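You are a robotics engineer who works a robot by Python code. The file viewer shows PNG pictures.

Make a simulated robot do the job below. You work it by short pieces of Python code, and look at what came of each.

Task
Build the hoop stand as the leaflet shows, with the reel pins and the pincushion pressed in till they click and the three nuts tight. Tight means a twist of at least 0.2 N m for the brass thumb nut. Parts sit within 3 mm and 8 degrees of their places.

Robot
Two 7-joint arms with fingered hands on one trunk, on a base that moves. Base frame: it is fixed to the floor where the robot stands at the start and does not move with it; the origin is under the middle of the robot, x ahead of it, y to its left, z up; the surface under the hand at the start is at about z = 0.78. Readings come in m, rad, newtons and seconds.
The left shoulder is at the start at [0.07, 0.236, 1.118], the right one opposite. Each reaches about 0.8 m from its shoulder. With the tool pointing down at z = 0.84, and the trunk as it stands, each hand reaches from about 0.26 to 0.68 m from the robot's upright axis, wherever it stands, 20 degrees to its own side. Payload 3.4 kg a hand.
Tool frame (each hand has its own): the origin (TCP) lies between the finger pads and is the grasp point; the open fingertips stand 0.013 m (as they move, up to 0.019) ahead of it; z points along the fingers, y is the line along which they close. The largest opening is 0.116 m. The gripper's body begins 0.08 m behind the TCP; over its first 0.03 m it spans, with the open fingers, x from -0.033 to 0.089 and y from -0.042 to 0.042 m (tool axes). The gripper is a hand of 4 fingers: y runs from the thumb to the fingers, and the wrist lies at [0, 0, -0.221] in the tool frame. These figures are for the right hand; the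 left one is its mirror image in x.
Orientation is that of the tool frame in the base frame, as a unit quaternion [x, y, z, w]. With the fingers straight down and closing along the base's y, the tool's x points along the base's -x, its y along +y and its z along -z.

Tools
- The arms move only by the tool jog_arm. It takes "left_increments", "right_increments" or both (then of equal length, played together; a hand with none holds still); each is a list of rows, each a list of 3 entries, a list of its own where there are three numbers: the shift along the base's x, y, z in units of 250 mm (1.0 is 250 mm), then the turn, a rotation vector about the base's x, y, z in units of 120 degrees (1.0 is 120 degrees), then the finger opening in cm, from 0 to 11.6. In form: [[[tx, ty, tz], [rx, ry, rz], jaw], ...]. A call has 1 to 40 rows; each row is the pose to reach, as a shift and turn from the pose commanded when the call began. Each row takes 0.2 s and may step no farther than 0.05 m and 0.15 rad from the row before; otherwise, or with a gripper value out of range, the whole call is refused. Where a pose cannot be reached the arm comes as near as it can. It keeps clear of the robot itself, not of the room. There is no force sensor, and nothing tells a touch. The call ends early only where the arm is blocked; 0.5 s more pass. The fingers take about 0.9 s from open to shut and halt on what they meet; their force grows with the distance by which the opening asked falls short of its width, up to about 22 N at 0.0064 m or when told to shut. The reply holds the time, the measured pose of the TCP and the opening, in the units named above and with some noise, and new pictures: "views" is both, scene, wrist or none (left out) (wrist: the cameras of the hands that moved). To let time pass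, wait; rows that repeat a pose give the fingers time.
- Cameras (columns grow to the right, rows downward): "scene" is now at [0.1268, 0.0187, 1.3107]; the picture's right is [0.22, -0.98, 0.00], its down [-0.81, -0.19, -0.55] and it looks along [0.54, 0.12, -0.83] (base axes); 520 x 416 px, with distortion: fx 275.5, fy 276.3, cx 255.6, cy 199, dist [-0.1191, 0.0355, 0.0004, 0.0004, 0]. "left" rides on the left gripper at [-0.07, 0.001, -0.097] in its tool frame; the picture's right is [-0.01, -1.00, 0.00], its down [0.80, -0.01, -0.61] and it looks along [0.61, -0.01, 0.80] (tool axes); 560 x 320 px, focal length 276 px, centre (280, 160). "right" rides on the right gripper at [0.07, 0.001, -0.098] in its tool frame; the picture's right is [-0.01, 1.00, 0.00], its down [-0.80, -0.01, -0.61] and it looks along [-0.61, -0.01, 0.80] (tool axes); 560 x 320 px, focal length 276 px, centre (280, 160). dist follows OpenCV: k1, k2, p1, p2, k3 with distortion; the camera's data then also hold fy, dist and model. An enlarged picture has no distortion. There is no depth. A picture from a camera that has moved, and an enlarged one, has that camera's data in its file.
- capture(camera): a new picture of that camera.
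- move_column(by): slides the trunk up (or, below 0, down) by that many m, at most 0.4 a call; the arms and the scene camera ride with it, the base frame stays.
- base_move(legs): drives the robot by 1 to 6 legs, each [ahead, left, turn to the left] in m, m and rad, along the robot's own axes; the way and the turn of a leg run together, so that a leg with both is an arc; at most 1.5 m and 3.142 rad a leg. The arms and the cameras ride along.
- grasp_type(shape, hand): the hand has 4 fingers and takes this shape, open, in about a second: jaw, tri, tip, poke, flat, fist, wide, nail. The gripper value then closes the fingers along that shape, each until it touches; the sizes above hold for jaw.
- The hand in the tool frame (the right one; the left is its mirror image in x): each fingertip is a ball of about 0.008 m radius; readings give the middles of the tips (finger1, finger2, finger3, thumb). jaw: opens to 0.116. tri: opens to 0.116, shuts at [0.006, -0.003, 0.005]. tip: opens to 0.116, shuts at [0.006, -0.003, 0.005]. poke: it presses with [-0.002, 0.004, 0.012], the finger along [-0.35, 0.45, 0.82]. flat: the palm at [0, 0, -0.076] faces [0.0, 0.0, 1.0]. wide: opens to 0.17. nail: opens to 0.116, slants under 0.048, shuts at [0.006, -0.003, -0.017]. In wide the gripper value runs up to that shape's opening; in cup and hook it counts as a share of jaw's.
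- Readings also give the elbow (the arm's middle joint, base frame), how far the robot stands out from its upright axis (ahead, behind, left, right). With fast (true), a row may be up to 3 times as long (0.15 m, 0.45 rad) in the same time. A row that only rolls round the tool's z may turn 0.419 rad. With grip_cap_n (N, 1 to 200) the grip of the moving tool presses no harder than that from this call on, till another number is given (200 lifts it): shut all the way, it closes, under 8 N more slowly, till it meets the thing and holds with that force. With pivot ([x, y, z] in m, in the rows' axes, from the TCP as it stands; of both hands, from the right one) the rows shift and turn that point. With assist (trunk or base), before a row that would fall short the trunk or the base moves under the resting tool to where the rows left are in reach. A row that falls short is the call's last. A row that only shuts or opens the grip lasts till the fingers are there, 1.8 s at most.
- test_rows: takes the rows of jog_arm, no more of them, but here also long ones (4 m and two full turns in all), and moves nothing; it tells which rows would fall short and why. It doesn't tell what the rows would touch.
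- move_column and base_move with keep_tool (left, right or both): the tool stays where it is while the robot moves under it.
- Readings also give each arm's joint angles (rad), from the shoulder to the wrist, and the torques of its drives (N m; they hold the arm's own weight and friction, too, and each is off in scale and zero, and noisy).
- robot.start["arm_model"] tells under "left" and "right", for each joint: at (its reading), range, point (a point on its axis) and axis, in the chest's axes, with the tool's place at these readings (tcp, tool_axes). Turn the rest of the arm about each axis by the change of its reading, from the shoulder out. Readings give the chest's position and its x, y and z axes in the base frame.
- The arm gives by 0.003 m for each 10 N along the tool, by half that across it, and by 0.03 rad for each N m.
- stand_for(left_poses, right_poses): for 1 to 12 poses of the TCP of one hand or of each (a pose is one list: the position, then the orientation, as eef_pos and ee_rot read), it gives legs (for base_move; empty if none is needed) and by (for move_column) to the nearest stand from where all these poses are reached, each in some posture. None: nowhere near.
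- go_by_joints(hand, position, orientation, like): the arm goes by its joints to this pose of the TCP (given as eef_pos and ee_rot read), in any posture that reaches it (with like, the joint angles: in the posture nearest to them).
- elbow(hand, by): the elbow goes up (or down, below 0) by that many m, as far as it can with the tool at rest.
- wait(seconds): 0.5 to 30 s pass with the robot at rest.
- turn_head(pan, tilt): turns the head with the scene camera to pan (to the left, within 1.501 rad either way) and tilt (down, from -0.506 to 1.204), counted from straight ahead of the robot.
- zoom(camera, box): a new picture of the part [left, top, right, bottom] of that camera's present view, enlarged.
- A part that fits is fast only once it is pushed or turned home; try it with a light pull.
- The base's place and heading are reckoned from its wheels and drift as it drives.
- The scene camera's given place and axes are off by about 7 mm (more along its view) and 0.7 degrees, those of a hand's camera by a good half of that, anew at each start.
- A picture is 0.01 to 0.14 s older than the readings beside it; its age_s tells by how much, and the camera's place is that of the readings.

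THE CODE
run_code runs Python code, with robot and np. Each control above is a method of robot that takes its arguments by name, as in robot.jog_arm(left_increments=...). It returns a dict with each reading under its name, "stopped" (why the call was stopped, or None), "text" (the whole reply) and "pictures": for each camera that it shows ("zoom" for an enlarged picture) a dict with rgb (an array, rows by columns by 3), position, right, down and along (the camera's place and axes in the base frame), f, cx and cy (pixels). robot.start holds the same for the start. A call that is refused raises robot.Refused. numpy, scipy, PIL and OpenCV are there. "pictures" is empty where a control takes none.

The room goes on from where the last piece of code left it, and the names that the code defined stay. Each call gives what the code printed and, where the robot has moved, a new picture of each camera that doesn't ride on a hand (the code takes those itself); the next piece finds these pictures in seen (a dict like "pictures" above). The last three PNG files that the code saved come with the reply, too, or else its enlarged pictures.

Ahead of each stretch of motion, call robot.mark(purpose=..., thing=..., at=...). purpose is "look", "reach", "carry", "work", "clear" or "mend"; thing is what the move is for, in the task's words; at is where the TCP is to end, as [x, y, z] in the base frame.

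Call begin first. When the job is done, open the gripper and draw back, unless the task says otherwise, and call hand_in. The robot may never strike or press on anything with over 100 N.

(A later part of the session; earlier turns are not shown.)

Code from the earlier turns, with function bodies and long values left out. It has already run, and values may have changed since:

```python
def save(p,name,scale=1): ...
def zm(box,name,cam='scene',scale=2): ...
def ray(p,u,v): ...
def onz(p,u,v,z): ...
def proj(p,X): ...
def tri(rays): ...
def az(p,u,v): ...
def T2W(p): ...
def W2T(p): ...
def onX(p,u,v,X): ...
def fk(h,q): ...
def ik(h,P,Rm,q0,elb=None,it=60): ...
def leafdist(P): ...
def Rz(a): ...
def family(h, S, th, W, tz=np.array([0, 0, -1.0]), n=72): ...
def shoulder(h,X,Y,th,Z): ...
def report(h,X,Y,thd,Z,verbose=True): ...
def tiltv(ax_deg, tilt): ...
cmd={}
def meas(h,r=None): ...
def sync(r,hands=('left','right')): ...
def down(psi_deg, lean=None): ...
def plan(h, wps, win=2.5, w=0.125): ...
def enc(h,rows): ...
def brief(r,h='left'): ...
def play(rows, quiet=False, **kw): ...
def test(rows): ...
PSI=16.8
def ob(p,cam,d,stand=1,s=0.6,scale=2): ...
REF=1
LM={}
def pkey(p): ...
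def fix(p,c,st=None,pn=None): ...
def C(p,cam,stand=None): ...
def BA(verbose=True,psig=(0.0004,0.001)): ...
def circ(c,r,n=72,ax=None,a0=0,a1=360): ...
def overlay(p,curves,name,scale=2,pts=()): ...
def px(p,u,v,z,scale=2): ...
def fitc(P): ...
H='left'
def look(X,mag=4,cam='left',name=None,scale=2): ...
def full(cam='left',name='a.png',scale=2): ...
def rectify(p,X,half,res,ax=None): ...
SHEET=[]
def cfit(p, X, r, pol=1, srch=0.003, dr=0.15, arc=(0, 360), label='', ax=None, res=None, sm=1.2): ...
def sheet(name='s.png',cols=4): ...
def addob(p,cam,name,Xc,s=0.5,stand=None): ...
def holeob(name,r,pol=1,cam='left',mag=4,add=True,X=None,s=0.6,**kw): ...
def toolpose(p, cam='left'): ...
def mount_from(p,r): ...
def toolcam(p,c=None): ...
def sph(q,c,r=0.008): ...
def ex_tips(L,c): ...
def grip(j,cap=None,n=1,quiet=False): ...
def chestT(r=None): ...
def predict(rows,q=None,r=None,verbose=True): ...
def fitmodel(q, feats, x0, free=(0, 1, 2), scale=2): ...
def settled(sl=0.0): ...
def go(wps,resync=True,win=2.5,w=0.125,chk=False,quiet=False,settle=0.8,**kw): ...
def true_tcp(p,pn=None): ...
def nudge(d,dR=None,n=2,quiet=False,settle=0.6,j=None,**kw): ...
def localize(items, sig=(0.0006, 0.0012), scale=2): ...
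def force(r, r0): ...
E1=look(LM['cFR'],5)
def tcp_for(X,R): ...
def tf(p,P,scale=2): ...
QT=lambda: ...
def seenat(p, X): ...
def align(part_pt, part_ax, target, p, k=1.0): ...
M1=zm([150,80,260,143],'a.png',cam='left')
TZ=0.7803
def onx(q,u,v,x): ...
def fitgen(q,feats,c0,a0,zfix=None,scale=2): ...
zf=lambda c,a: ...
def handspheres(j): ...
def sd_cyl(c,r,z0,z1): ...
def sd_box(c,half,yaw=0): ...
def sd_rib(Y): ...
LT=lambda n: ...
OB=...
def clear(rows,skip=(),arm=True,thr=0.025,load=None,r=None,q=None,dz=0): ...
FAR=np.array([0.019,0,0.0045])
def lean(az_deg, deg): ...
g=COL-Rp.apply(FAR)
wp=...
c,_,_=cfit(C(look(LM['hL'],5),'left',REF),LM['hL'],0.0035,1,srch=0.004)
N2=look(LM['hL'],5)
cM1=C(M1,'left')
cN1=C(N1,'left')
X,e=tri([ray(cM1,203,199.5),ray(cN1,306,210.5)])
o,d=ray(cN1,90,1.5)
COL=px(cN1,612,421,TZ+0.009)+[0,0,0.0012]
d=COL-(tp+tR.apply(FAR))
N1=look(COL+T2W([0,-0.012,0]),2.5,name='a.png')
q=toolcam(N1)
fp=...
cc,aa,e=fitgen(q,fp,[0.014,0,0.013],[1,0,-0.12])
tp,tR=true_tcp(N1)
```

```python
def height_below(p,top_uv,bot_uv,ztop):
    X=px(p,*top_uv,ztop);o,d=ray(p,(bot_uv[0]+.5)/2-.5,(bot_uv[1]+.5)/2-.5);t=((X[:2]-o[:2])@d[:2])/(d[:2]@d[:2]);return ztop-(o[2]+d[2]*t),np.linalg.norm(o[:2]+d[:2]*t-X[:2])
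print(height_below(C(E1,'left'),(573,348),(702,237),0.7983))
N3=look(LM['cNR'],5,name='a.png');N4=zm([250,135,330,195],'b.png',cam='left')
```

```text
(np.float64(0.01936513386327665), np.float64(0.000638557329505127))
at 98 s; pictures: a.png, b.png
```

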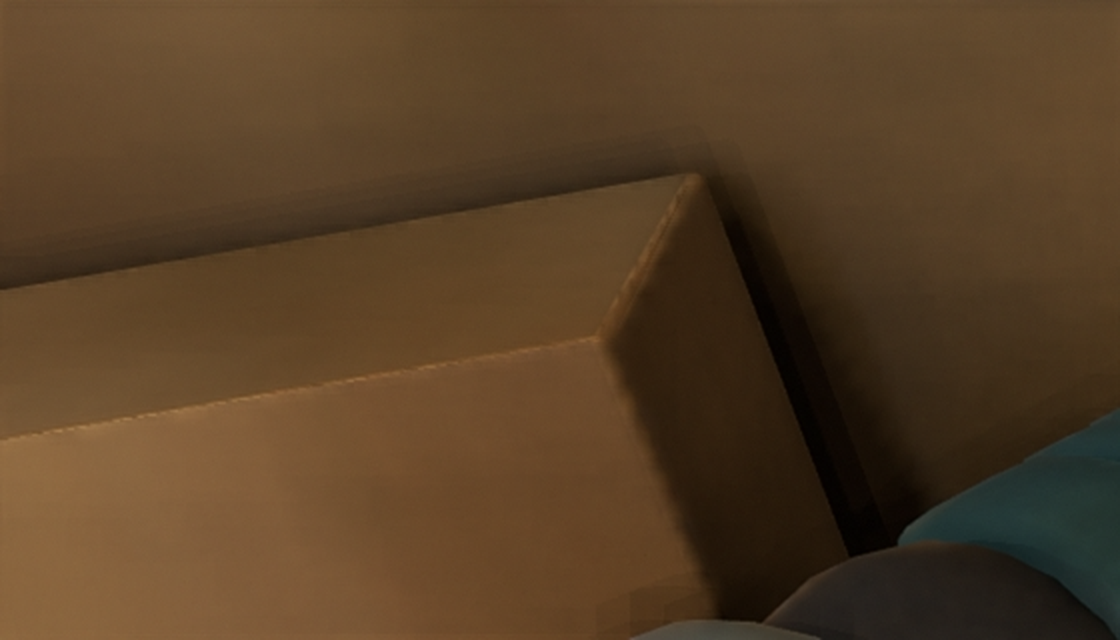

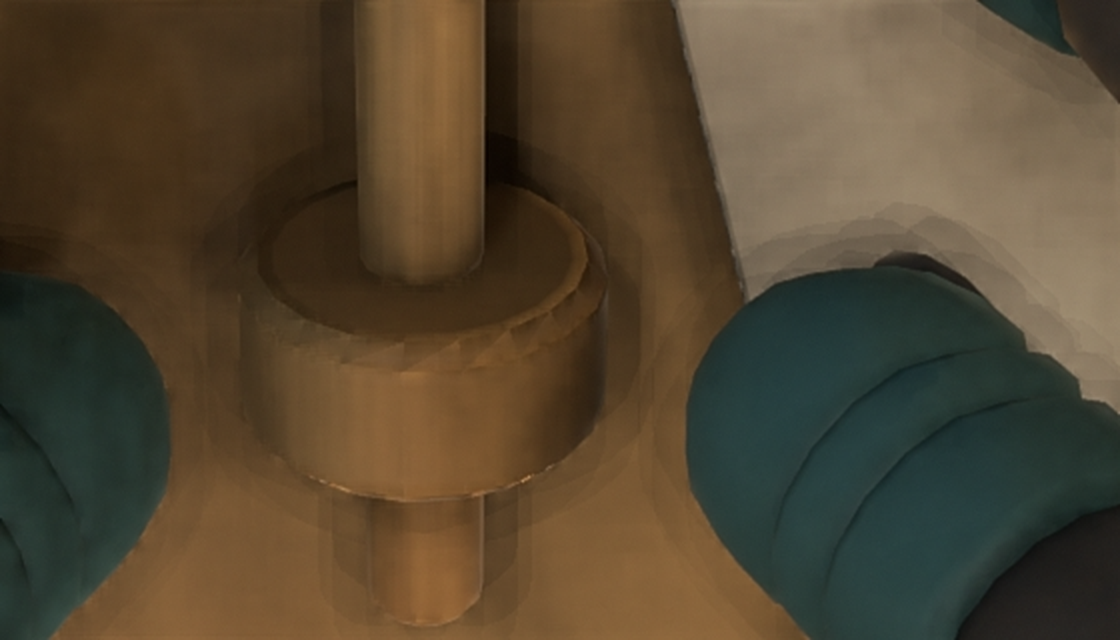

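```python
print(height_below(C(N3,'left'),(603,338),(700,172),0.7983))
q=toolcam(N4);w=(608-238)/2;dep=0.0178*N4['f']/w;print('depth',dep)
o,d=ray(q,423/2,318/2);print('by size',o+d*dep/(d@q['along']))
tp,tR=localize([(N3,LM['cNR'],(603,338))])
for tz in (0.7803,0.7785): print(tz,tR.inv().apply(px(C(N4,'left'),423,318,tz+0.0089)-tp), 'far tips z',[(tp+tR.apply([0.019,s*0.0185,0.0045]))[2]-tz for s in (-1,1)])
```

```text
(np.float64(0.017414445823551783), np.float64(7.283462166995487e-05))
depth 0.14154367567567566
by size [0.0189 0.0012 0.0141]
pose error mm/mrad [ 1.25 -0.78  0.05 -0.3  -0.51 -0.3 ] res [-0.2 -0.1]
0.7803 [0.0185 0.0012 0.0136] far tips z [np.float64(0.019924491578745318), np.float64(0.016156030710126612)]
0.7785 [0.0199 0.0012 0.0154] far tips z [np.float64(0.021724491578745342), np.float64(0.017956030710126636)]
at 98 s; pictures: none, as the robot has not moved
```

```python
r=nudge(cmd[H][1].apply([-0.0003,0.0007,0.0082]),n=2,settle=0)
r=grip(1.2,cap=5)
N4=zm([230,130,330,200],'a.png',cam='left',scale=1.5)
r=nudge([0,0,0.022],n=3);print(r['left_fingertips'])
N5=zm([230,130,330,200],'b.png',cam='left',scale=1.5);full('left','c.png',1.5);
```

```text
t=98.9 stop=None left p=[0.4275 0.3519 0.7963] err_mm=[-0.7121 -1.0536  0.7809] rot_err_deg=[ 0.09 -0.24  0.28] w=0.0235
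   q=[0.759, 1.525, -1.983, 1.885, 0.976, -0.545, 0.892] tq=[1.98, 5.91, 2.04, 0.63, -0.07, 0.22, -0.04] elbowT=[0.476  0.321  1.2925] chest=[0.2045, -0.0474, 1.3298]
t=100.1 stop=None left p=[0.4286 0.3532 0.7951] err_mm=[ 0.3879  0.2464 -0.4191] rot_err_deg=[ 0.   -0.16  0.28] w=0.0127
   q=[0.757, 1.522, -1.984, 1.88, 0.983, -0.543, 0.885] tq=[2.33, 7.1, 2.03, 1.31, 0.05, -0.03, 0.0] elbowT=[0.4781 0.3208 1.292 ] chest=[0.2045, -0.0461, 1.3301]
   tips [[-0.0185, 0.0084, 0.0019], [0.0184, 0.0152, 0.0032], [0.019, -0.0144, 0.0043], [-0.019, -0.0099, 0.0028]]
t=101.3 stop=None left p=[0.4278 0.353  0.8166] err_mm=[-0.4121  0.0464 -0.9191] rot_err_deg=[ 0.   -0.16  0.28] w=0.0116
   q=[0.773, 1.6, -1.958, 1.958, 1.0, -0.588, 0.846] tq=[2.2, 6.68, 2.16, 1.15, 0.09, -0.04, -0.06] elbowT=[0.4641 0.3312 1.3095] chest=[0.2044, -0.0461, 1.3301]
   settled [0.4273 0.3523 0.8174] err_mm [-0.94 -0.61 -0.11] [-0.   -0.28  0.14]
[[-0.0195, 0.0145, 0.0049], [0.0188, 0.0148, 0.0045], [0.0187, -0.0148, 0.0049], [-0.0188, -0.0152, 0.0053]]
at 101 s; pictures: scene, a.png, b.png, c.png
```

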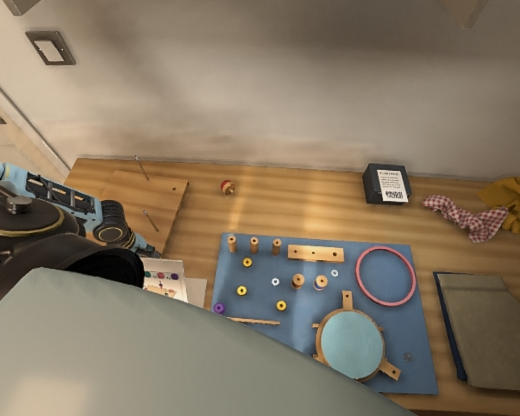

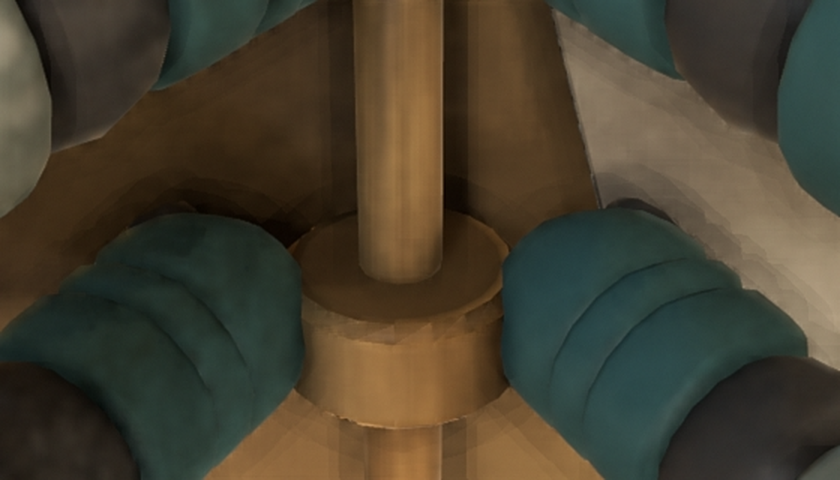

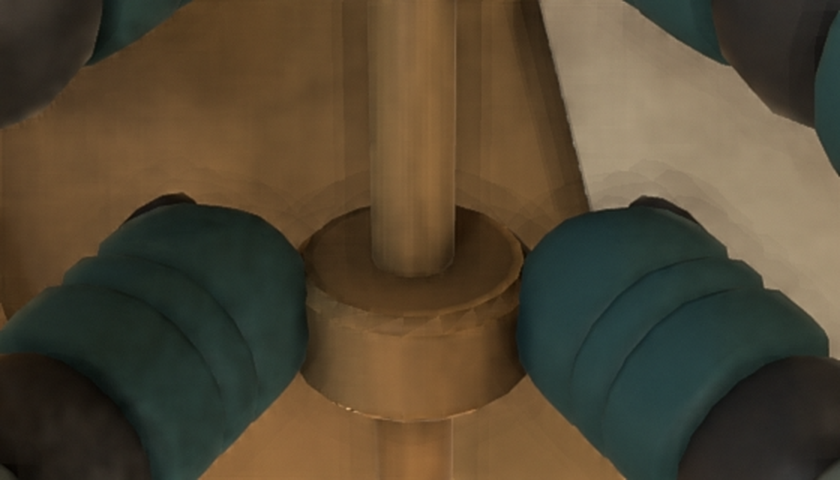

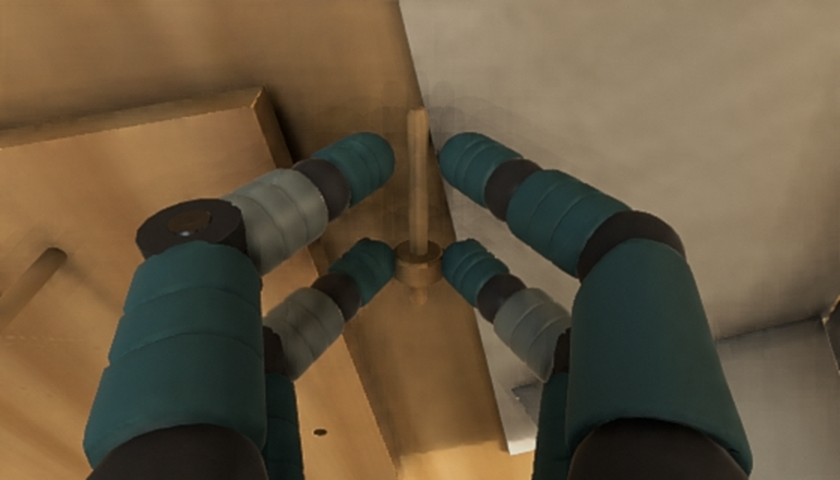

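```python
def laid(psi,tilt): return down(PSI+psi,lean(psi,tilt))
p0=cmd[H][0];OB.pop('x',None)
PINLOAD=np.array([[0.019+t,0,0.005-0.12*t,rr] for t,rr in ((0,.009),(0.015,.003),(-.025,.003),(-.048,.003))])
def pathto(hole,psi,tilt,via):
    Rf=laid(psi,tilt);gf=hole+[0,0,0.0095]-Rf.apply(FAR)
    out=[dict(p=p0+T2W([0.008,-0.005,0.04]),v=0.02),dict(p=T2W([0.565,0.13,0.92]),v=0.03)]+via+[dict(p=gf+[0,0,0.06],R=Rf),dict(p=gf+[0,0,0.03],v=0.015)]
    return out,gf,Rf
for A_,dz in ((65,-0.06),(80,-0.1)):
  for sg in (1,-1):
    psi=A_+180 if sg>0 else A_-180
    via=[dict(p=T2W([0.66,0.09,0.95]),R=laid(76+(psi-76)*0.5,10)),dict(p=T2W([0.72,0.11,0.93]),R=laid(psi,35))]
    wp,gf,Rf=pathto(LM['pch'],psi,80,via);print('pch',A_,sg);clear(plan(H,wp+[dict(p=gf)]),skip=('table','foot'),load=PINLOAD,dz=dz,thr=0.03)
HB=T2W([0.5893,-0.3112,0.8025]);print(HB)
for psi,dz in ((66,-0.06),(55,-0.1)):
    via=[dict(p=T2W([0.64,-0.05,0.95]),R=laid(psi,25))]
    wp,gf,Rf=pathto(HB,psi,80,via);print('holder',psi);clear(plan(H,wp+[dict(p=gf)]),skip=('table','foot'),load=PINLOAD,dz=dz,thr=0.03)
```

```text
pch 65 1
45 rows; leaf -49mm(elbow,44), rib1 -28mm(fore,36), plate -8mm(load,44), sp1 10mm(fore,44), pc 18mm(body,44), rodR 28mm(f11,4)
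   ik err 0.1597 joint margin 0.0 end q [ 0.23 -0.02  0.26  0.95 -1.57 -1.3   3.  ] elbow [0.4244 0.0467 1.0106]
pch 65 -1
49 rows; plate -8mm(load,48), pc 18mm(body,48), leaf 18mm(fore,0), rodR 29mm(f11,4)
   ik err 0.0 joint margin 0.12 end q [ 0.9   0.58 -1.96  0.95  0.43 -1.73 -2.12] elbow [0.5622 0.12   1.1108]
pch 80 1
48 rows; leaf -56mm(elbow,35), rib1 -47mm(elbow,32), plate -8mm(load,47), pc -7mm(neck,47), sp1 27mm(fore,47), rodR 29mm(f11,4)
   ik err 0.1708 joint margin 0.0 end q [ 0.43 -0.02  0.33  0.83 -1.56 -1.53  3.  ] elbow [0.4696 0.0277 0.9931]
pch 80 -1
46 rows; plate -8mm(load,45), pc -7mm(neck,45), leaf 15mm(fore,0), rodR 28mm(f11,4)
   ik err 0.0058 joint margin 0.0 end q [ 0.98  0.53 -1.92  0.82  0.63 -1.85 -2.19] elbow [0.5743 0.1011 1.0851]
[ 0.6541 -0.1276  0.8025]
holder 66
24 rows; leaf -15mm(elbow,23), holder -8mm(load,23), mat 8mm(load,23), sp3 14mm(neck,23), plate 21mm(f11,0), sp2 23mm(fore,23), rodR 29mm(f11,4)
   ik err 0.0 joint margin 0.19 end q [ 0.61  0.31 -1.17  0.76  2.58 -1.07 -0.6 ] elbow [0.515  0.0653 1.0576]
holder 55
24 rows; leaf -10mm(upper,23), holder -8mm(load,23), mat 8mm(load,23), plate 21mm(f11,0), rodR 29mm(f11,4)
   ik err 0.0 joint margin 0.12 end q [ 0.74  0.29 -1.21  0.71  2.51 -1.25 -0.51] elbow [0.5357 0.0486 1.0383]
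at 101 s; pictures: none, as the robot has not moved
```

```python
psi=62-180;Rf=laid(psi,80);gf=LM['pch']+[0,0,0.0095]-Rf.apply(FAR)
wp=[dict(p=p0+T2W([0.008,-0.005,0.04]),v=0.02),dict(p=T2W([0.575,0.125,0.93]),R=laid(60,3),v=0.03),dict(p=T2W([0.67,0.09,0.97]),R=laid(-25,10)),dict(p=T2W([0.73,0.12,0.97]),R=laid(psi+15,40)),dict(p=gf+[0,0,0.105],R=Rf)]
rows=plan(H,wp,w=0.14)
qe=clear(rows,skip=('table','foot'),load=PINLOAD,thr=0.035)
clear([(gf+[0,0,z],Rf,1.2) for z in (0.045,0.03,0.015,0)],skip=('foot',),load=PINLOAD,thr=0.035,q=qe,dz=-0.06)
print(test({H:rows}))
```

```text
39 rows; leaf 20mm(wrist,0), plate 21mm(f11,0), rodR 28mm(f11,4), rib1 33mm(cam,0)
   ik err 0.0 joint margin 0.17 end q [ 1.08  0.73 -2.1   1.27  0.47 -1.82 -2.08] elbow [0.5809 0.1505 1.2138]
4 rows; plate -8mm(load,3), table 10mm(load,3), pc 24mm(body,3), sp1 25mm(wrist,3), mat 34mm(wrist,3)
   ik err 0.0 joint margin 0.18 end q [ 0.95  0.59 -2.09  1.01  0.49 -1.71 -2.06] elbow [0.5686 0.1216 1.1203]
left hand would fall short: row 35, 36, 37, 38, 39 (row 35: the arm would meet the robot's body; short by 0.0 m and 0.122 rad; another posture of the arm reaches the last pose; with assist the robot looks for a place from which the rows are in reach)
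left fingertips at the last pose, as now bent (base frame): [[0.679, 0.413, 0.95], [0.677, 0.407, 0.912], [0.706, 0.401, 0.912], [0.707, 0.408, 0.95]]
at 101 s; pictures: scene
```

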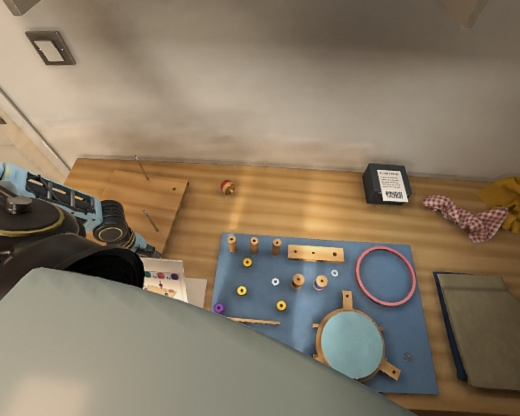

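```python
def cand(A_,tilt,dz,hov=0.04):
    psi=A_-180;Rf=laid(psi,tilt);gf=LM['pch']+[0,0,0.0095]-Rf.apply(FAR)
    wp=[dict(p=p0+T2W([0.008,-0.005,0.04]),v=0.02),dict(p=T2W([0.575,0.125,0.93]),R=laid(60,3),v=0.03),dict(p=T2W([0.67,0.09,0.96]),R=laid(-30,10)),dict(p=T2W([0.73,0.12,0.95]),R=laid(psi+15,40)),dict(p=gf+[0,0,hov-dz],R=Rf)]
    rows=plan(H,wp,w=0.145);print('---',A_,tilt,dz)
    qe=clear(rows,skip=('table','foot','leaf'),load=PINLOAD,thr=0.02)
    clear([(gf+[0,0,z],Rf,1.2) for z in (hov,0.015,0)],skip=('foot',),load=PINLOAD,thr=0.035,q=qe,dz=dz)
    print(test({H:rows}).split('\n')[0]);return wp,rows,gf,Rf
for a in ((52,76,-0.03),(48,76,-0.02),(55,76,-0.04),(42,75,-0.0)): cand(*a)
```

```text
--- 52 76 -0.03
39 rows; 
   ik err 0.0 joint margin 0.29 end q [ 1.02  0.77 -2.12  1.32  0.32 -1.68 -2.06] elbow [0.5721 0.1658 1.2064]
3 rows; plate -8mm(load,2), table 10mm(load,2), sp1 13mm(wrist,2)
   ik err 0.0 joint margin 0.32 end q [ 0.91  0.65 -2.11  1.09  0.34 -1.59 -2.03] elbow [0.562  0.1401 1.1467]
left hand would fall short: row 35, 36, 37, 38, 39 (row 35: the arm would meet the robot's body; short by 0.006 m and 0.052 rad; another posture of the arm reaches the last pose; with assist the robot looks for a place from which the rows are in reach)
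--- 48 76 -0.02
39 rows; 
   ik err 0.0 joint margin 0.29 end q [ 0.99  0.78 -2.12  1.32  0.25 -1.65 -2.04] elbow [0.5682 0.1695 1.2019]
3 rows; plate -8mm(load,2), table 10mm(load,2), sp1 12mm(wrist,2)
   ik err 0.0 joint margin 0.36 end q [ 0.88  0.65 -2.11  1.09  0.27 -1.56 -2.01] elbow [0.5575 0.1433 1.1517]
left hand would fall short: row 36, 37, 38, 39 (row 36: joint 7 at its end (1 is at the shoulder); short by 0.016 m and 0.105 rad; another posture of the arm reaches the last pose; with assist the robot looks for a place from which the rows are in reach)
--- 55 76 -0.04
38 rows; 
   ik err 0.0 joint margin 0.28 end q [ 1.04  0.77 -2.11  1.33  0.37 -1.71 -2.07] elbow [0.5752 0.1646 1.2114]
3 rows; plate -8mm(load,2), table 10mm(load,2), sp1 17mm(wrist,2)
   ik err 0.0 joint margin 0.29 end q [ 0.94  0.65 -2.1   1.11  0.39 -1.62 -2.04] elbow [0.5659 0.1393 1.1422]
left hand would fall short: row 34, 35, 36, 37, 38 (row 34: the arm would meet the robot's body; short by 0.006 m and 0.052 rad; another posture of the arm reaches the last pose; with assist the robot looks for a place from which the rows are in reach)
--- 42 75 -0.0
40 rows; 
   ik err 0.0 joint margin 0.29 end q [ 0.93  0.79 -2.13  1.3   0.15 -1.57 -2.02] elbow [0.5615 0.1742 1.1938]
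3 rows; plate -8mm(load,2), table 10mm(load,2), sp1 20mm(wrist,2)
   ik err 0.0 joint margin 0.43 end q [ 0.82  0.65 -2.12  1.06  0.17 -1.48 -1.98] elbow [0.5493 0.1469 1.1625]
left hand would fall short: row 37, 38, 39, 40 (row 37: the arm would meet the robot's body; short by 0.013 m and 0.07 rad; another posture of the arm reaches the last pose; with assist the robot looks for a place from which the rows are in reach)
at 101 s; pictures: scene
```

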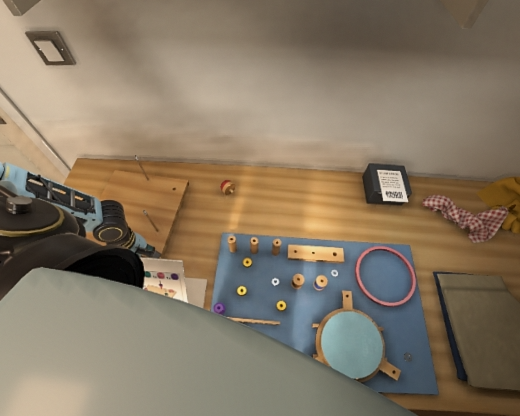

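```python
def cand(A_,tilt,dz,vias,hov=0.04):
    psi=A_-180;Rf=laid(psi,tilt);gf=LM['pch']+[0,0,0.0095]-Rf.apply(FAR)
    wp=[dict(p=p0+T2W([0.008,-0.005,0.04]),v=0.02),dict(p=T2W([0.575,0.125,0.93]),R=laid(60,3),v=0.03)]+vias+[dict(p=gf+[0,0,hov-dz],R=Rf)]
    rows=plan(H,wp,w=0.145);print('---',A_,tilt,dz)
    qe=clear(rows,skip=('table','foot'),load=PINLOAD,thr=0.03)
    print(test({H:rows}).split('\n')[0][:200]);return wp,rows,gf,Rf
v1=[dict(p=T2W([0.68,0.09,0.96]),R=laid(-40,15))]
v2=[dict(p=T2W([0.68,0.09,0.96]),R=laid(-20,5)),dict(p=T2W([0.75,0.12,0.95]),R=laid(-75,50))]
for v in (v1,v2):
  for a in ((55,76,-0.04),(42,75,0.0)): o=cand(*a,v)
for x in predict(o[1],verbose=False)[8::3]: print(x[0].round(2),x[2])
```

```text
--- 55 76 -0.04
35 rows; leaf 20mm(wrist,0), plate 21mm(f11,0), rodR 28mm(f11,4)
   ik err 0.0 joint margin 0.2 end q [ 1.12  0.73 -2.25  1.33  0.47 -1.69 -2.01] elbow [0.5837 0.1526 1.2209]
left hand would fall short: row 32, 33, 34, 35 (row 32: joint 7 at its end (1 is at the shoulder); short by 0.001 m and 0.314 rad; another posture of the arm reaches the last pose; with assist the rob
--- 42 75 0.0
37 rows; leaf 20mm(wrist,0), plate 21mm(f11,0), rodR 28mm(f11,4)
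   ik err 0.0 joint margin 0.22 end q [ 1.05  0.72 -2.35  1.3   0.29 -1.55 -1.93] elbow [0.575  0.1548 1.2049]
left hand would fall short: row 33, 34, 35, 36, 37 (row 33: the arm would meet the robot's body; short by 0.001 m and 0.384 rad; another posture of the arm reaches the last pose; with assist the robot
--- 55 76 -0.04
36 rows; leaf 20mm(wrist,0), plate 21mm(f11,0), rodR 28mm(f11,4)
   ik err 0.0 joint margin 0.17 end q [ 1.14  0.72 -2.28  1.33  0.49 -1.68 -2.  ] elbow [0.5851 0.1502 1.2225]
left hand would fall short: row 33, 34, 35, 36 (row 33: the arm is stretched; short by 0.01 m and 4.869 rad; another posture of the arm reaches the last pose; with assist the robot looks for a place f
--- 42 75 0.0
38 rows; leaf 20mm(wrist,0), plate 21mm(f11,0), rodR 28mm(f11,4)
   ik err 0.0 joint margin 0.17 end q [ 1.06  0.71 -2.37  1.3   0.31 -1.55 -1.91] elbow [0.5766 0.152  1.2062]
left hand would fall short: row 33, 34, 35, 36, 37, 38 (row 33: the arm would meet the robot's body; short by 0.001 m and 0.279 rad; another posture of the arm reaches the last pose; with assist the r
[ 0.97  1.68 -1.66  2.19  1.25 -0.98  0.29] [0.455  0.3318 1.3301]
[ 1.02  1.58 -1.6   2.09  1.34 -1.09 -0.18] [0.476  0.3209 1.3175]
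[ 1.06  1.48 -1.55  1.97  1.39 -1.2  -0.64] [0.4971 0.3068 1.3062]
[ 1.11  1.34 -1.53  1.81  1.42 -1.36 -1.05] [0.5254 0.2823 1.2921]
[ 1.17  1.08 -1.58  1.51  1.38 -1.64 -1.35] [0.5663 0.2282 1.2705]
[ 1.2   0.85 -1.68  1.24  1.27 -1.8  -1.69] [0.5903 0.1718 1.2552]
[ 1.2   0.71 -1.81  1.11  1.12 -1.83 -1.96] [0.597  0.1353 1.2435]
[ 1.17  0.7  -1.96  1.22  0.89 -1.76 -1.94] [0.5927 0.1369 1.2327]
[ 1.12  0.7  -2.14  1.29  0.63 -1.68 -1.92] [0.5863 0.1419 1.2204]
[ 1.08  0.71 -2.32  1.31  0.38 -1.58 -1.92] [0.5788 0.1495 1.209 ]
at 101 s; pictures: scene
```

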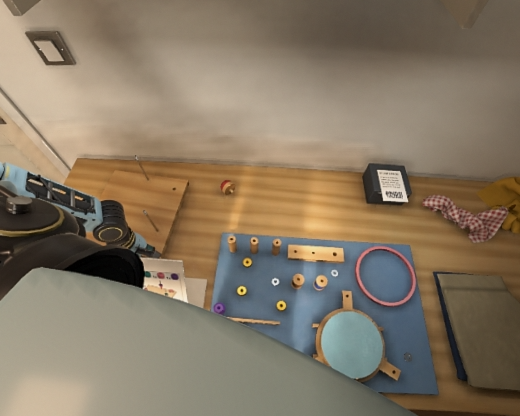

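```python
def enc(h,rows):
    p0,R0=cmd[h];out=[];rv=np.zeros(3)
    for p,R,j in rows:
        n=(R*R0.inv()).as_rotvec()
        if np.linalg.norm(n)>1e-6:
            alt=n*(1-2*np.pi/np.linalg.norm(n))
            if np.linalg.norm(alt-rv)<np.linalg.norm(n-rv): n=alt
        rv=n;out.append([[float(x) for x in (p-p0)/0.25],[float(x) for x in n/np.radians(120)],round(float(np.clip(j,0,17)),3)])
    return out
for a in ((55,78,-0.04),(42,76,0.0)):
    o=cand(*a,v1);qe=predict(o[1],verbose=False)[-1][0]
    clear([(o[2]+[0,0,z],o[3],1.2) for z in (0.04,0.015,0)],skip=('foot',),load=PINLOAD,thr=0.04,q=qe,dz=a[2])
```

```text
--- 55 78 -0.04
36 rows; leaf 20mm(wrist,0), plate 21mm(f11,0), rodR 28mm(f11,4)
   ik err 0.0 joint margin 0.19 end q [ 1.11  0.7  -2.27  1.29  0.48 -1.7  -1.99] elbow [0.5835 0.1455 1.2164]
every row is in reach
3 rows; plate -8mm(load,2), table 10mm(load,2), sp1 12mm(wrist,2), mat 36mm(wrist,2), pc 38mm(body,2)
   ik err 0.0 joint margin 0.3 end q [ 0.99  0.59 -2.25  1.06  0.5  -1.61 -1.98] elbow [0.571  0.1215 1.144 ]
--- 42 76 0.0
37 rows; leaf 20mm(wrist,0), plate 21mm(f11,0), rodR 28mm(f11,4)
   ik err 0.0 joint margin 0.21 end q [ 1.04  0.7  -2.35  1.29  0.29 -1.56 -1.92] elbow [0.5747 0.1513 1.2023]
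every row is in reach
3 rows; plate -8mm(load,2), table 10mm(load,2), sp1 18mm(wrist,2)
   ik err 0.0 joint margin 0.21 end q [ 0.91  0.58 -2.33  1.04  0.32 -1.47 -1.89] elbow [0.5584 0.127  1.1675]
at 101 s; pictures: scene
```

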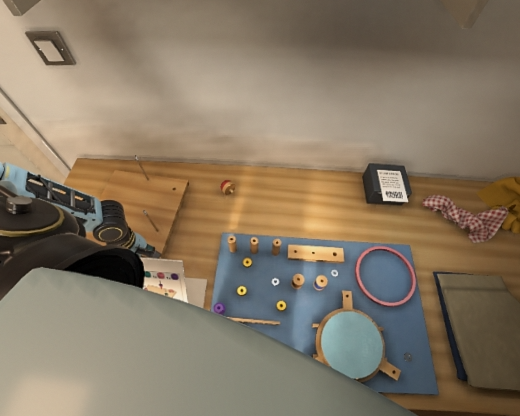

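```python
wp,rows,gf,Rf=cand(35,79,0.0,v1,hov=0.035);qe=predict(rows,verbose=False)[-1][0]
clear([(gf+[0,0,z],Rf,1.2) for z in (0.035,0.015,0)],skip=('foot',),load=PINLOAD,thr=0.04,q=qe)
if test({H:rows}).startswith('every'):
    robot.mark(purpose='mend',thing='reel pin (stand it upright in the wide hole)',at=[float(x) for x in gf])
    r=play({H:rows});print(settled(0.8)[0],r['left_fingertips'])
    full('left','a.png');N6=look(LM['pch']+[0,0,0.04],6,'scene',name='b.png')
```

```text
--- 35 79 0.0
38 rows; leaf 20mm(wrist,0), plate 21mm(f11,0), sp1 27mm(wrist,34), rodR 28mm(f11,4)
   ik err 0.0 joint margin 0.13 end q [ 1.02  0.68 -2.44  1.27  0.19 -1.57 -1.85] elbow [0.5715 0.1487 1.1952]
every row is in reach
3 rows; plate -8mm(load,2), table 10mm(load,2), sp1 28mm(wrist,2)
   ik err 0.0 joint margin 0.13 end q [ 0.89  0.57 -2.41  1.04  0.22 -1.48 -1.82] elbow [0.555  0.1286 1.1634]
t=109.5 stop=None left p=[0.6911 0.4018 0.8627] err_mm=[-0.4206 -1.3182  0.4058] rot_err_deg=[-0.12  0.13  0.09] w=0.0116
   q=[0.874, 0.775, -2.161, 1.276, 0.005, -1.587, -1.974] tq=[7.6, 4.61, 1.93, 0.07, -0.37, -0.74, 0.01] elbowT=[0.5538 0.1754 1.1823] chest=[0.2055, -0.0462, 1.3333]
[0.6914 0.4004 0.8632] [[-0.0195, 0.0145, 0.0049], [0.0182, 0.0144, 0.0041], [0.0194, -0.0145, 0.0042], [-0.0188, -0.0152, 0.0053]]
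at 110 s; pictures: scene, a.png, b.png
```

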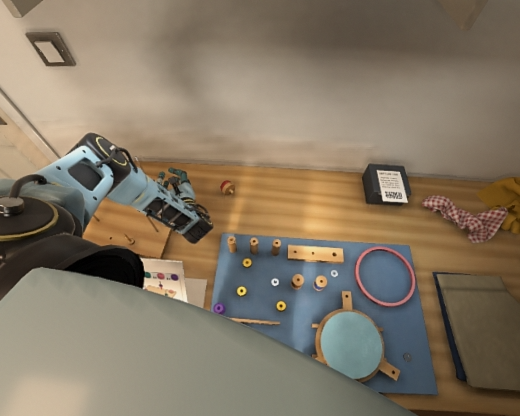

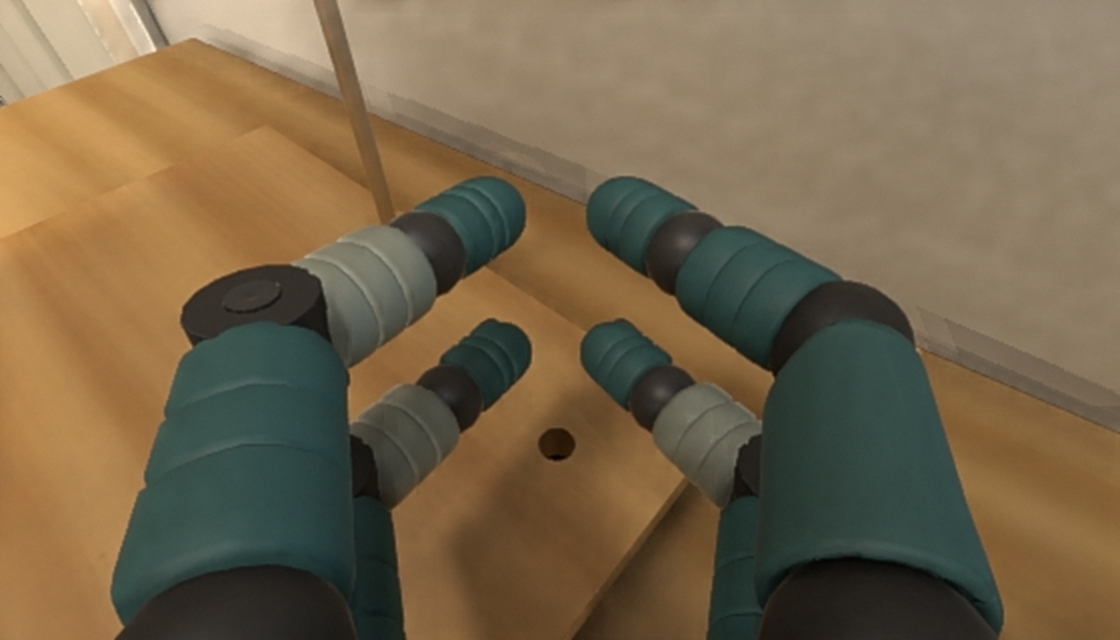

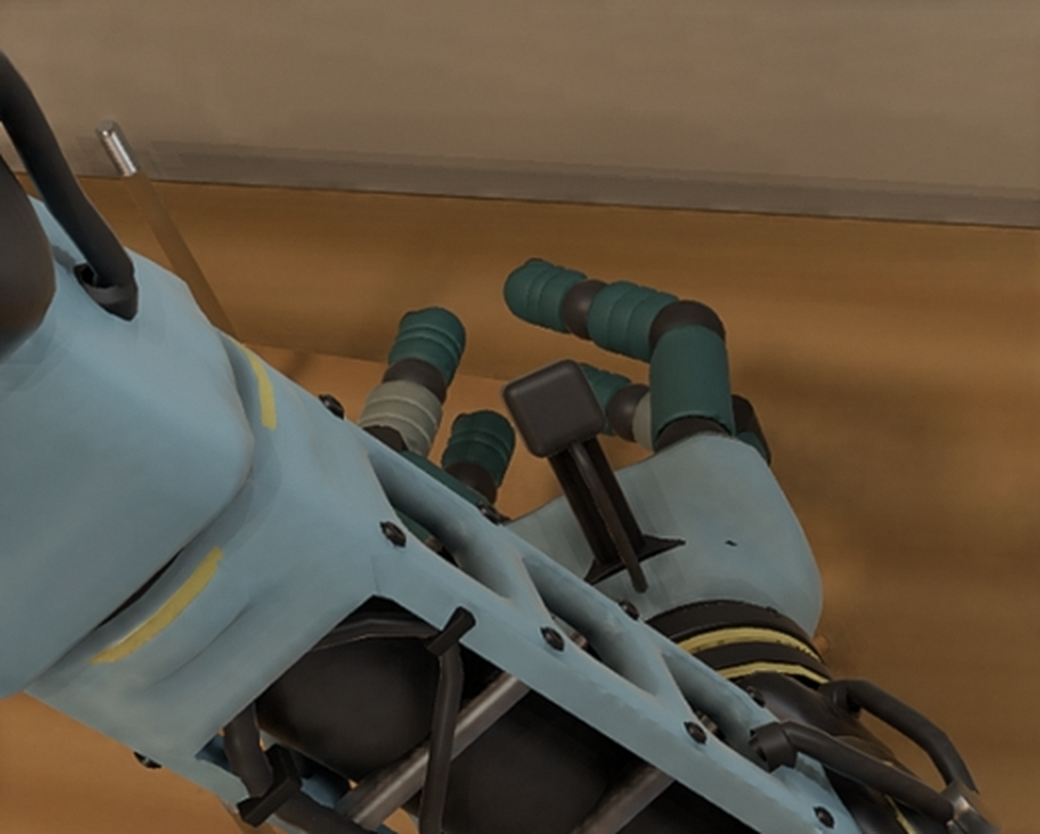

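```python
p0=cmd[H][0]
wp=[dict(p=p0+[0,0,0.05],j=4,v=0.03),dict(p=T2W([0.72,0.12,0.96]),R=laid(-90,25),j=8),dict(p=T2W([0.70,0.11,0.96]),R=laid(-70,0),j=9)]
rows=plan(H,wp,w=0.14);clear(rows,thr=0.04);print(test({H:rows}).split('\n')[0])
robot.mark(purpose='mend',thing='reel pin (find it on the table)',at=[float(x) for x in rows[-1][0]])
r=play({H:rows});print(settled(0.8)[0])
full('left','a.png');zm([130,160,290,288],'b.png')
```

```text
18 rows; 
   ik err 0.0 joint margin 0.35 end q [ 1.1   1.47 -1.56  1.87  1.38 -1.15 -1.92] elbow [0.5021 0.3036 1.3092]
every row is in reach
t=113.5 stop=None left p=[0.6369 0.3074 0.9598] err_mm=[-1.4302 -0.2274 -0.2   ] rot_err_deg=[ 0.   -0.   -0.03] w=0.0911
   q=[1.058, 1.48, -1.511, 1.892, 1.372, -1.157, -1.906] tq=[5.89, 4.84, 5.28, 0.96, 0.01, 0.0, -0.04] elbowT=[0.4995 0.3068 1.306 ] chest=[0.2049, -0.0469, 1.3323]
[0.6381 0.3095 0.9592]
at 113 s; pictures: scene, a.png, b.png
```

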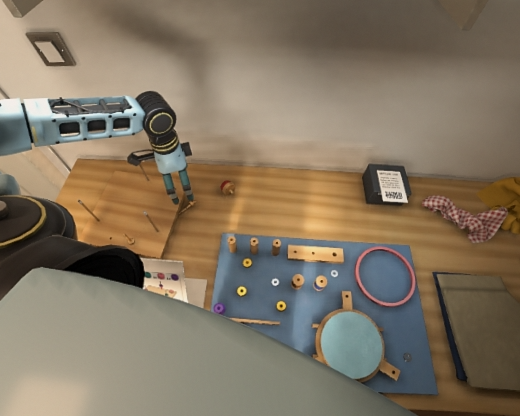

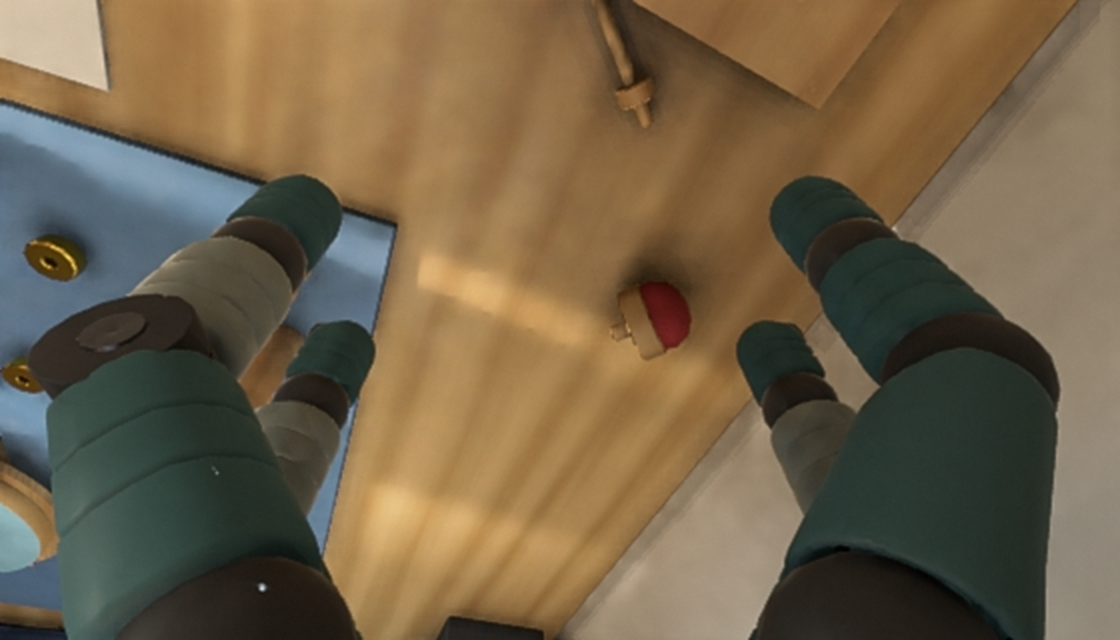

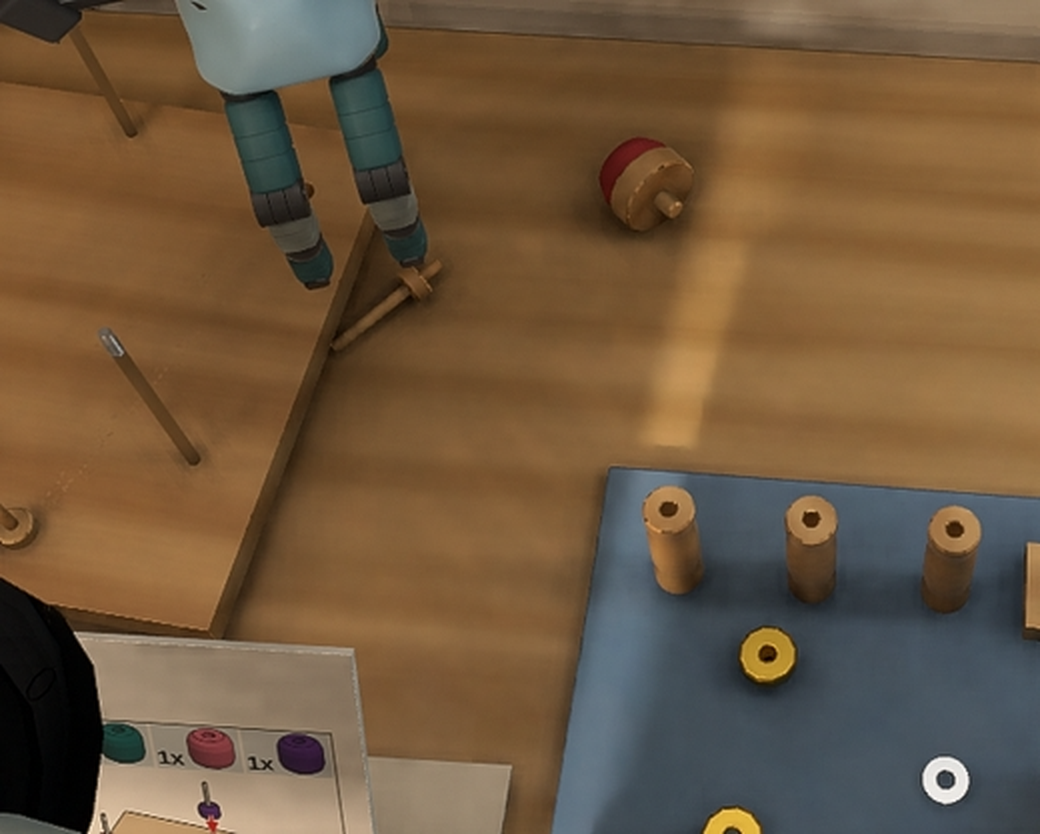

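```python
O1=zm([265,0,425,92],'a.png',cam='left');O2=zm([160,170,247,240],'b.png');O3=zm([285,125,375,190],'c.png',cam='left')
```

```text
at 113 s; pictures: a.png, b.png, c.png
```

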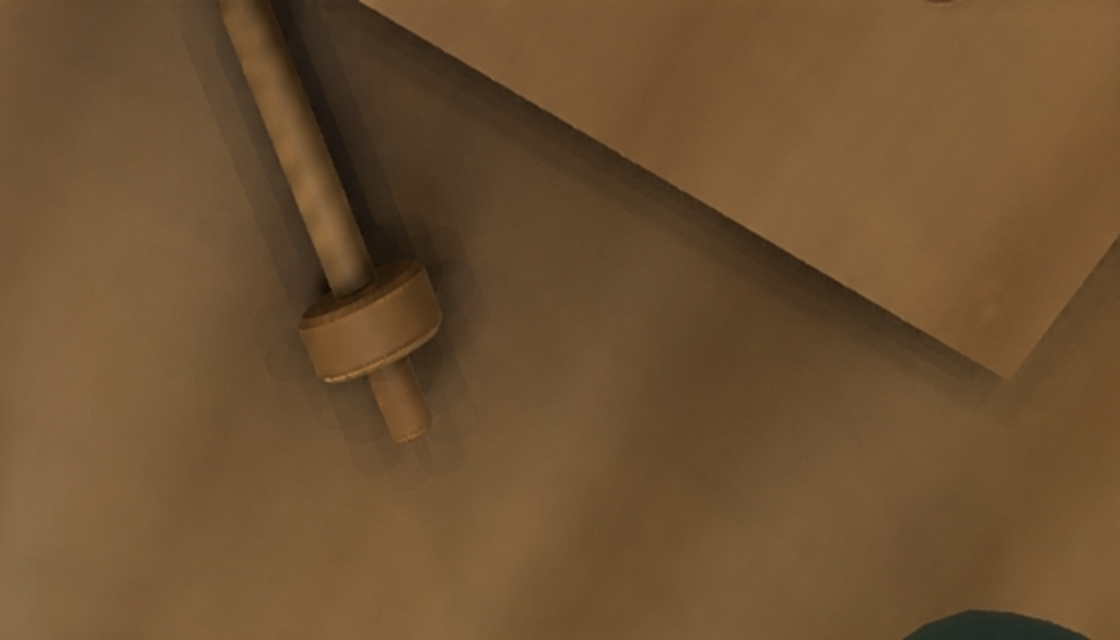

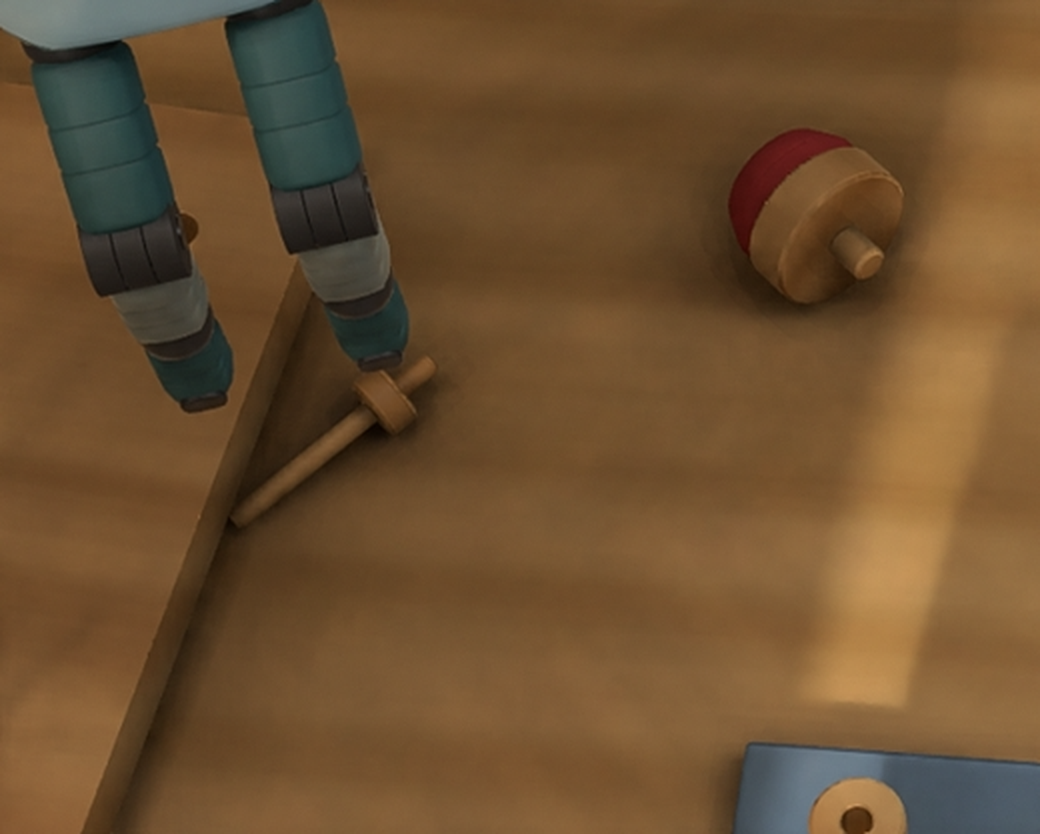

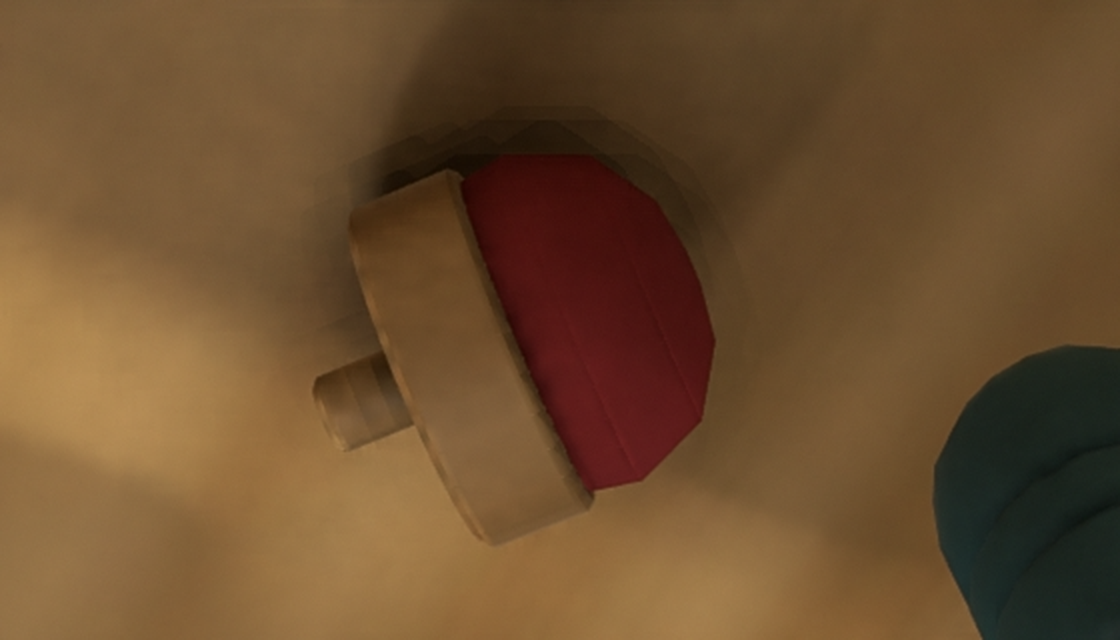

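```python
ob(O1,'left',dict(cFR=(1003,379),xcol=(371,320),xpeg=(410,434)),s=1)
ob(O2,'scene',dict(xcol=(386,402),xpeg=(431,366),xpcpeg=(867,262),matFL=(748,743),sp1=(857,820)),s=0.7)
ob(O3,'left',dict(xpcpeg=(327,414)),s=1.5)
O4=look(LM['matFL'],5);overlay(C(O4,'left'),[],'a.png',pts=[LM['matFL']])
holeob('nut1',0.0033,1,srch=0.004);SHEET.clear()
BA(['xcol','xpeg','xpcpeg','cFR','matFL'],psig=(0.0006,0.0012))
```

```text
nut1 [0.55   0.0872 0.8006] d_mm [ 1.3256 -3.7048  0.    ] r 3.58 s 0.12
  big scene tipR [-0.4115 -3.4088]
rms 0.5817949636689794 pose noise rms mm/mrad [0.2527 0.4747 0.2514 0.6009 0.3865 0.5563]
scene [-6.2617 -0.8589 -4.752 ] [-0.4321 -0.154  -0.148 ] sd [1.3899 1.3097 1.0105] [0.0931 0.0955 0.065 ]
left [ 1.2387 -0.7603 -0.3939] [-0.3595  0.0824  0.3975] sd [0.3361 0.4607 0.6757] [0.0857 0.0659 0.0673]
right [-0.1138 -2.1927 -1.2826] [ 0.2438  0.076  -0.1106] sd [1.037  1.2638 0.9911] [0.1339 0.1    0.0865]
{0: array([-0.0015, -0.0007,  0.0007]), 1: array([0., 0., 0.])}
cFR      [0.7379 0.3767 0.7983] T [0.8153 0.1473] sd [0.4 0.4 0.9]
matFL    [0.6112 0.1957 0.7857] T [0.6416 0.0107] sd [0.4 0.5 1. ]
xcol     [0.6705 0.3301 0.7821] T [0.7373 0.1223] sd [0.5 0.5 1.4]
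xpcpeg   [0.7474 0.2205 0.8001] T [ 0.7792 -0.0049] sd [0.6 0.5 1.2]
xpeg     [0.6839 0.3225 0.7855] T [0.7479 0.1111] sd [0.6 0.5 1.4]
at 113 s; pictures: a.png
```

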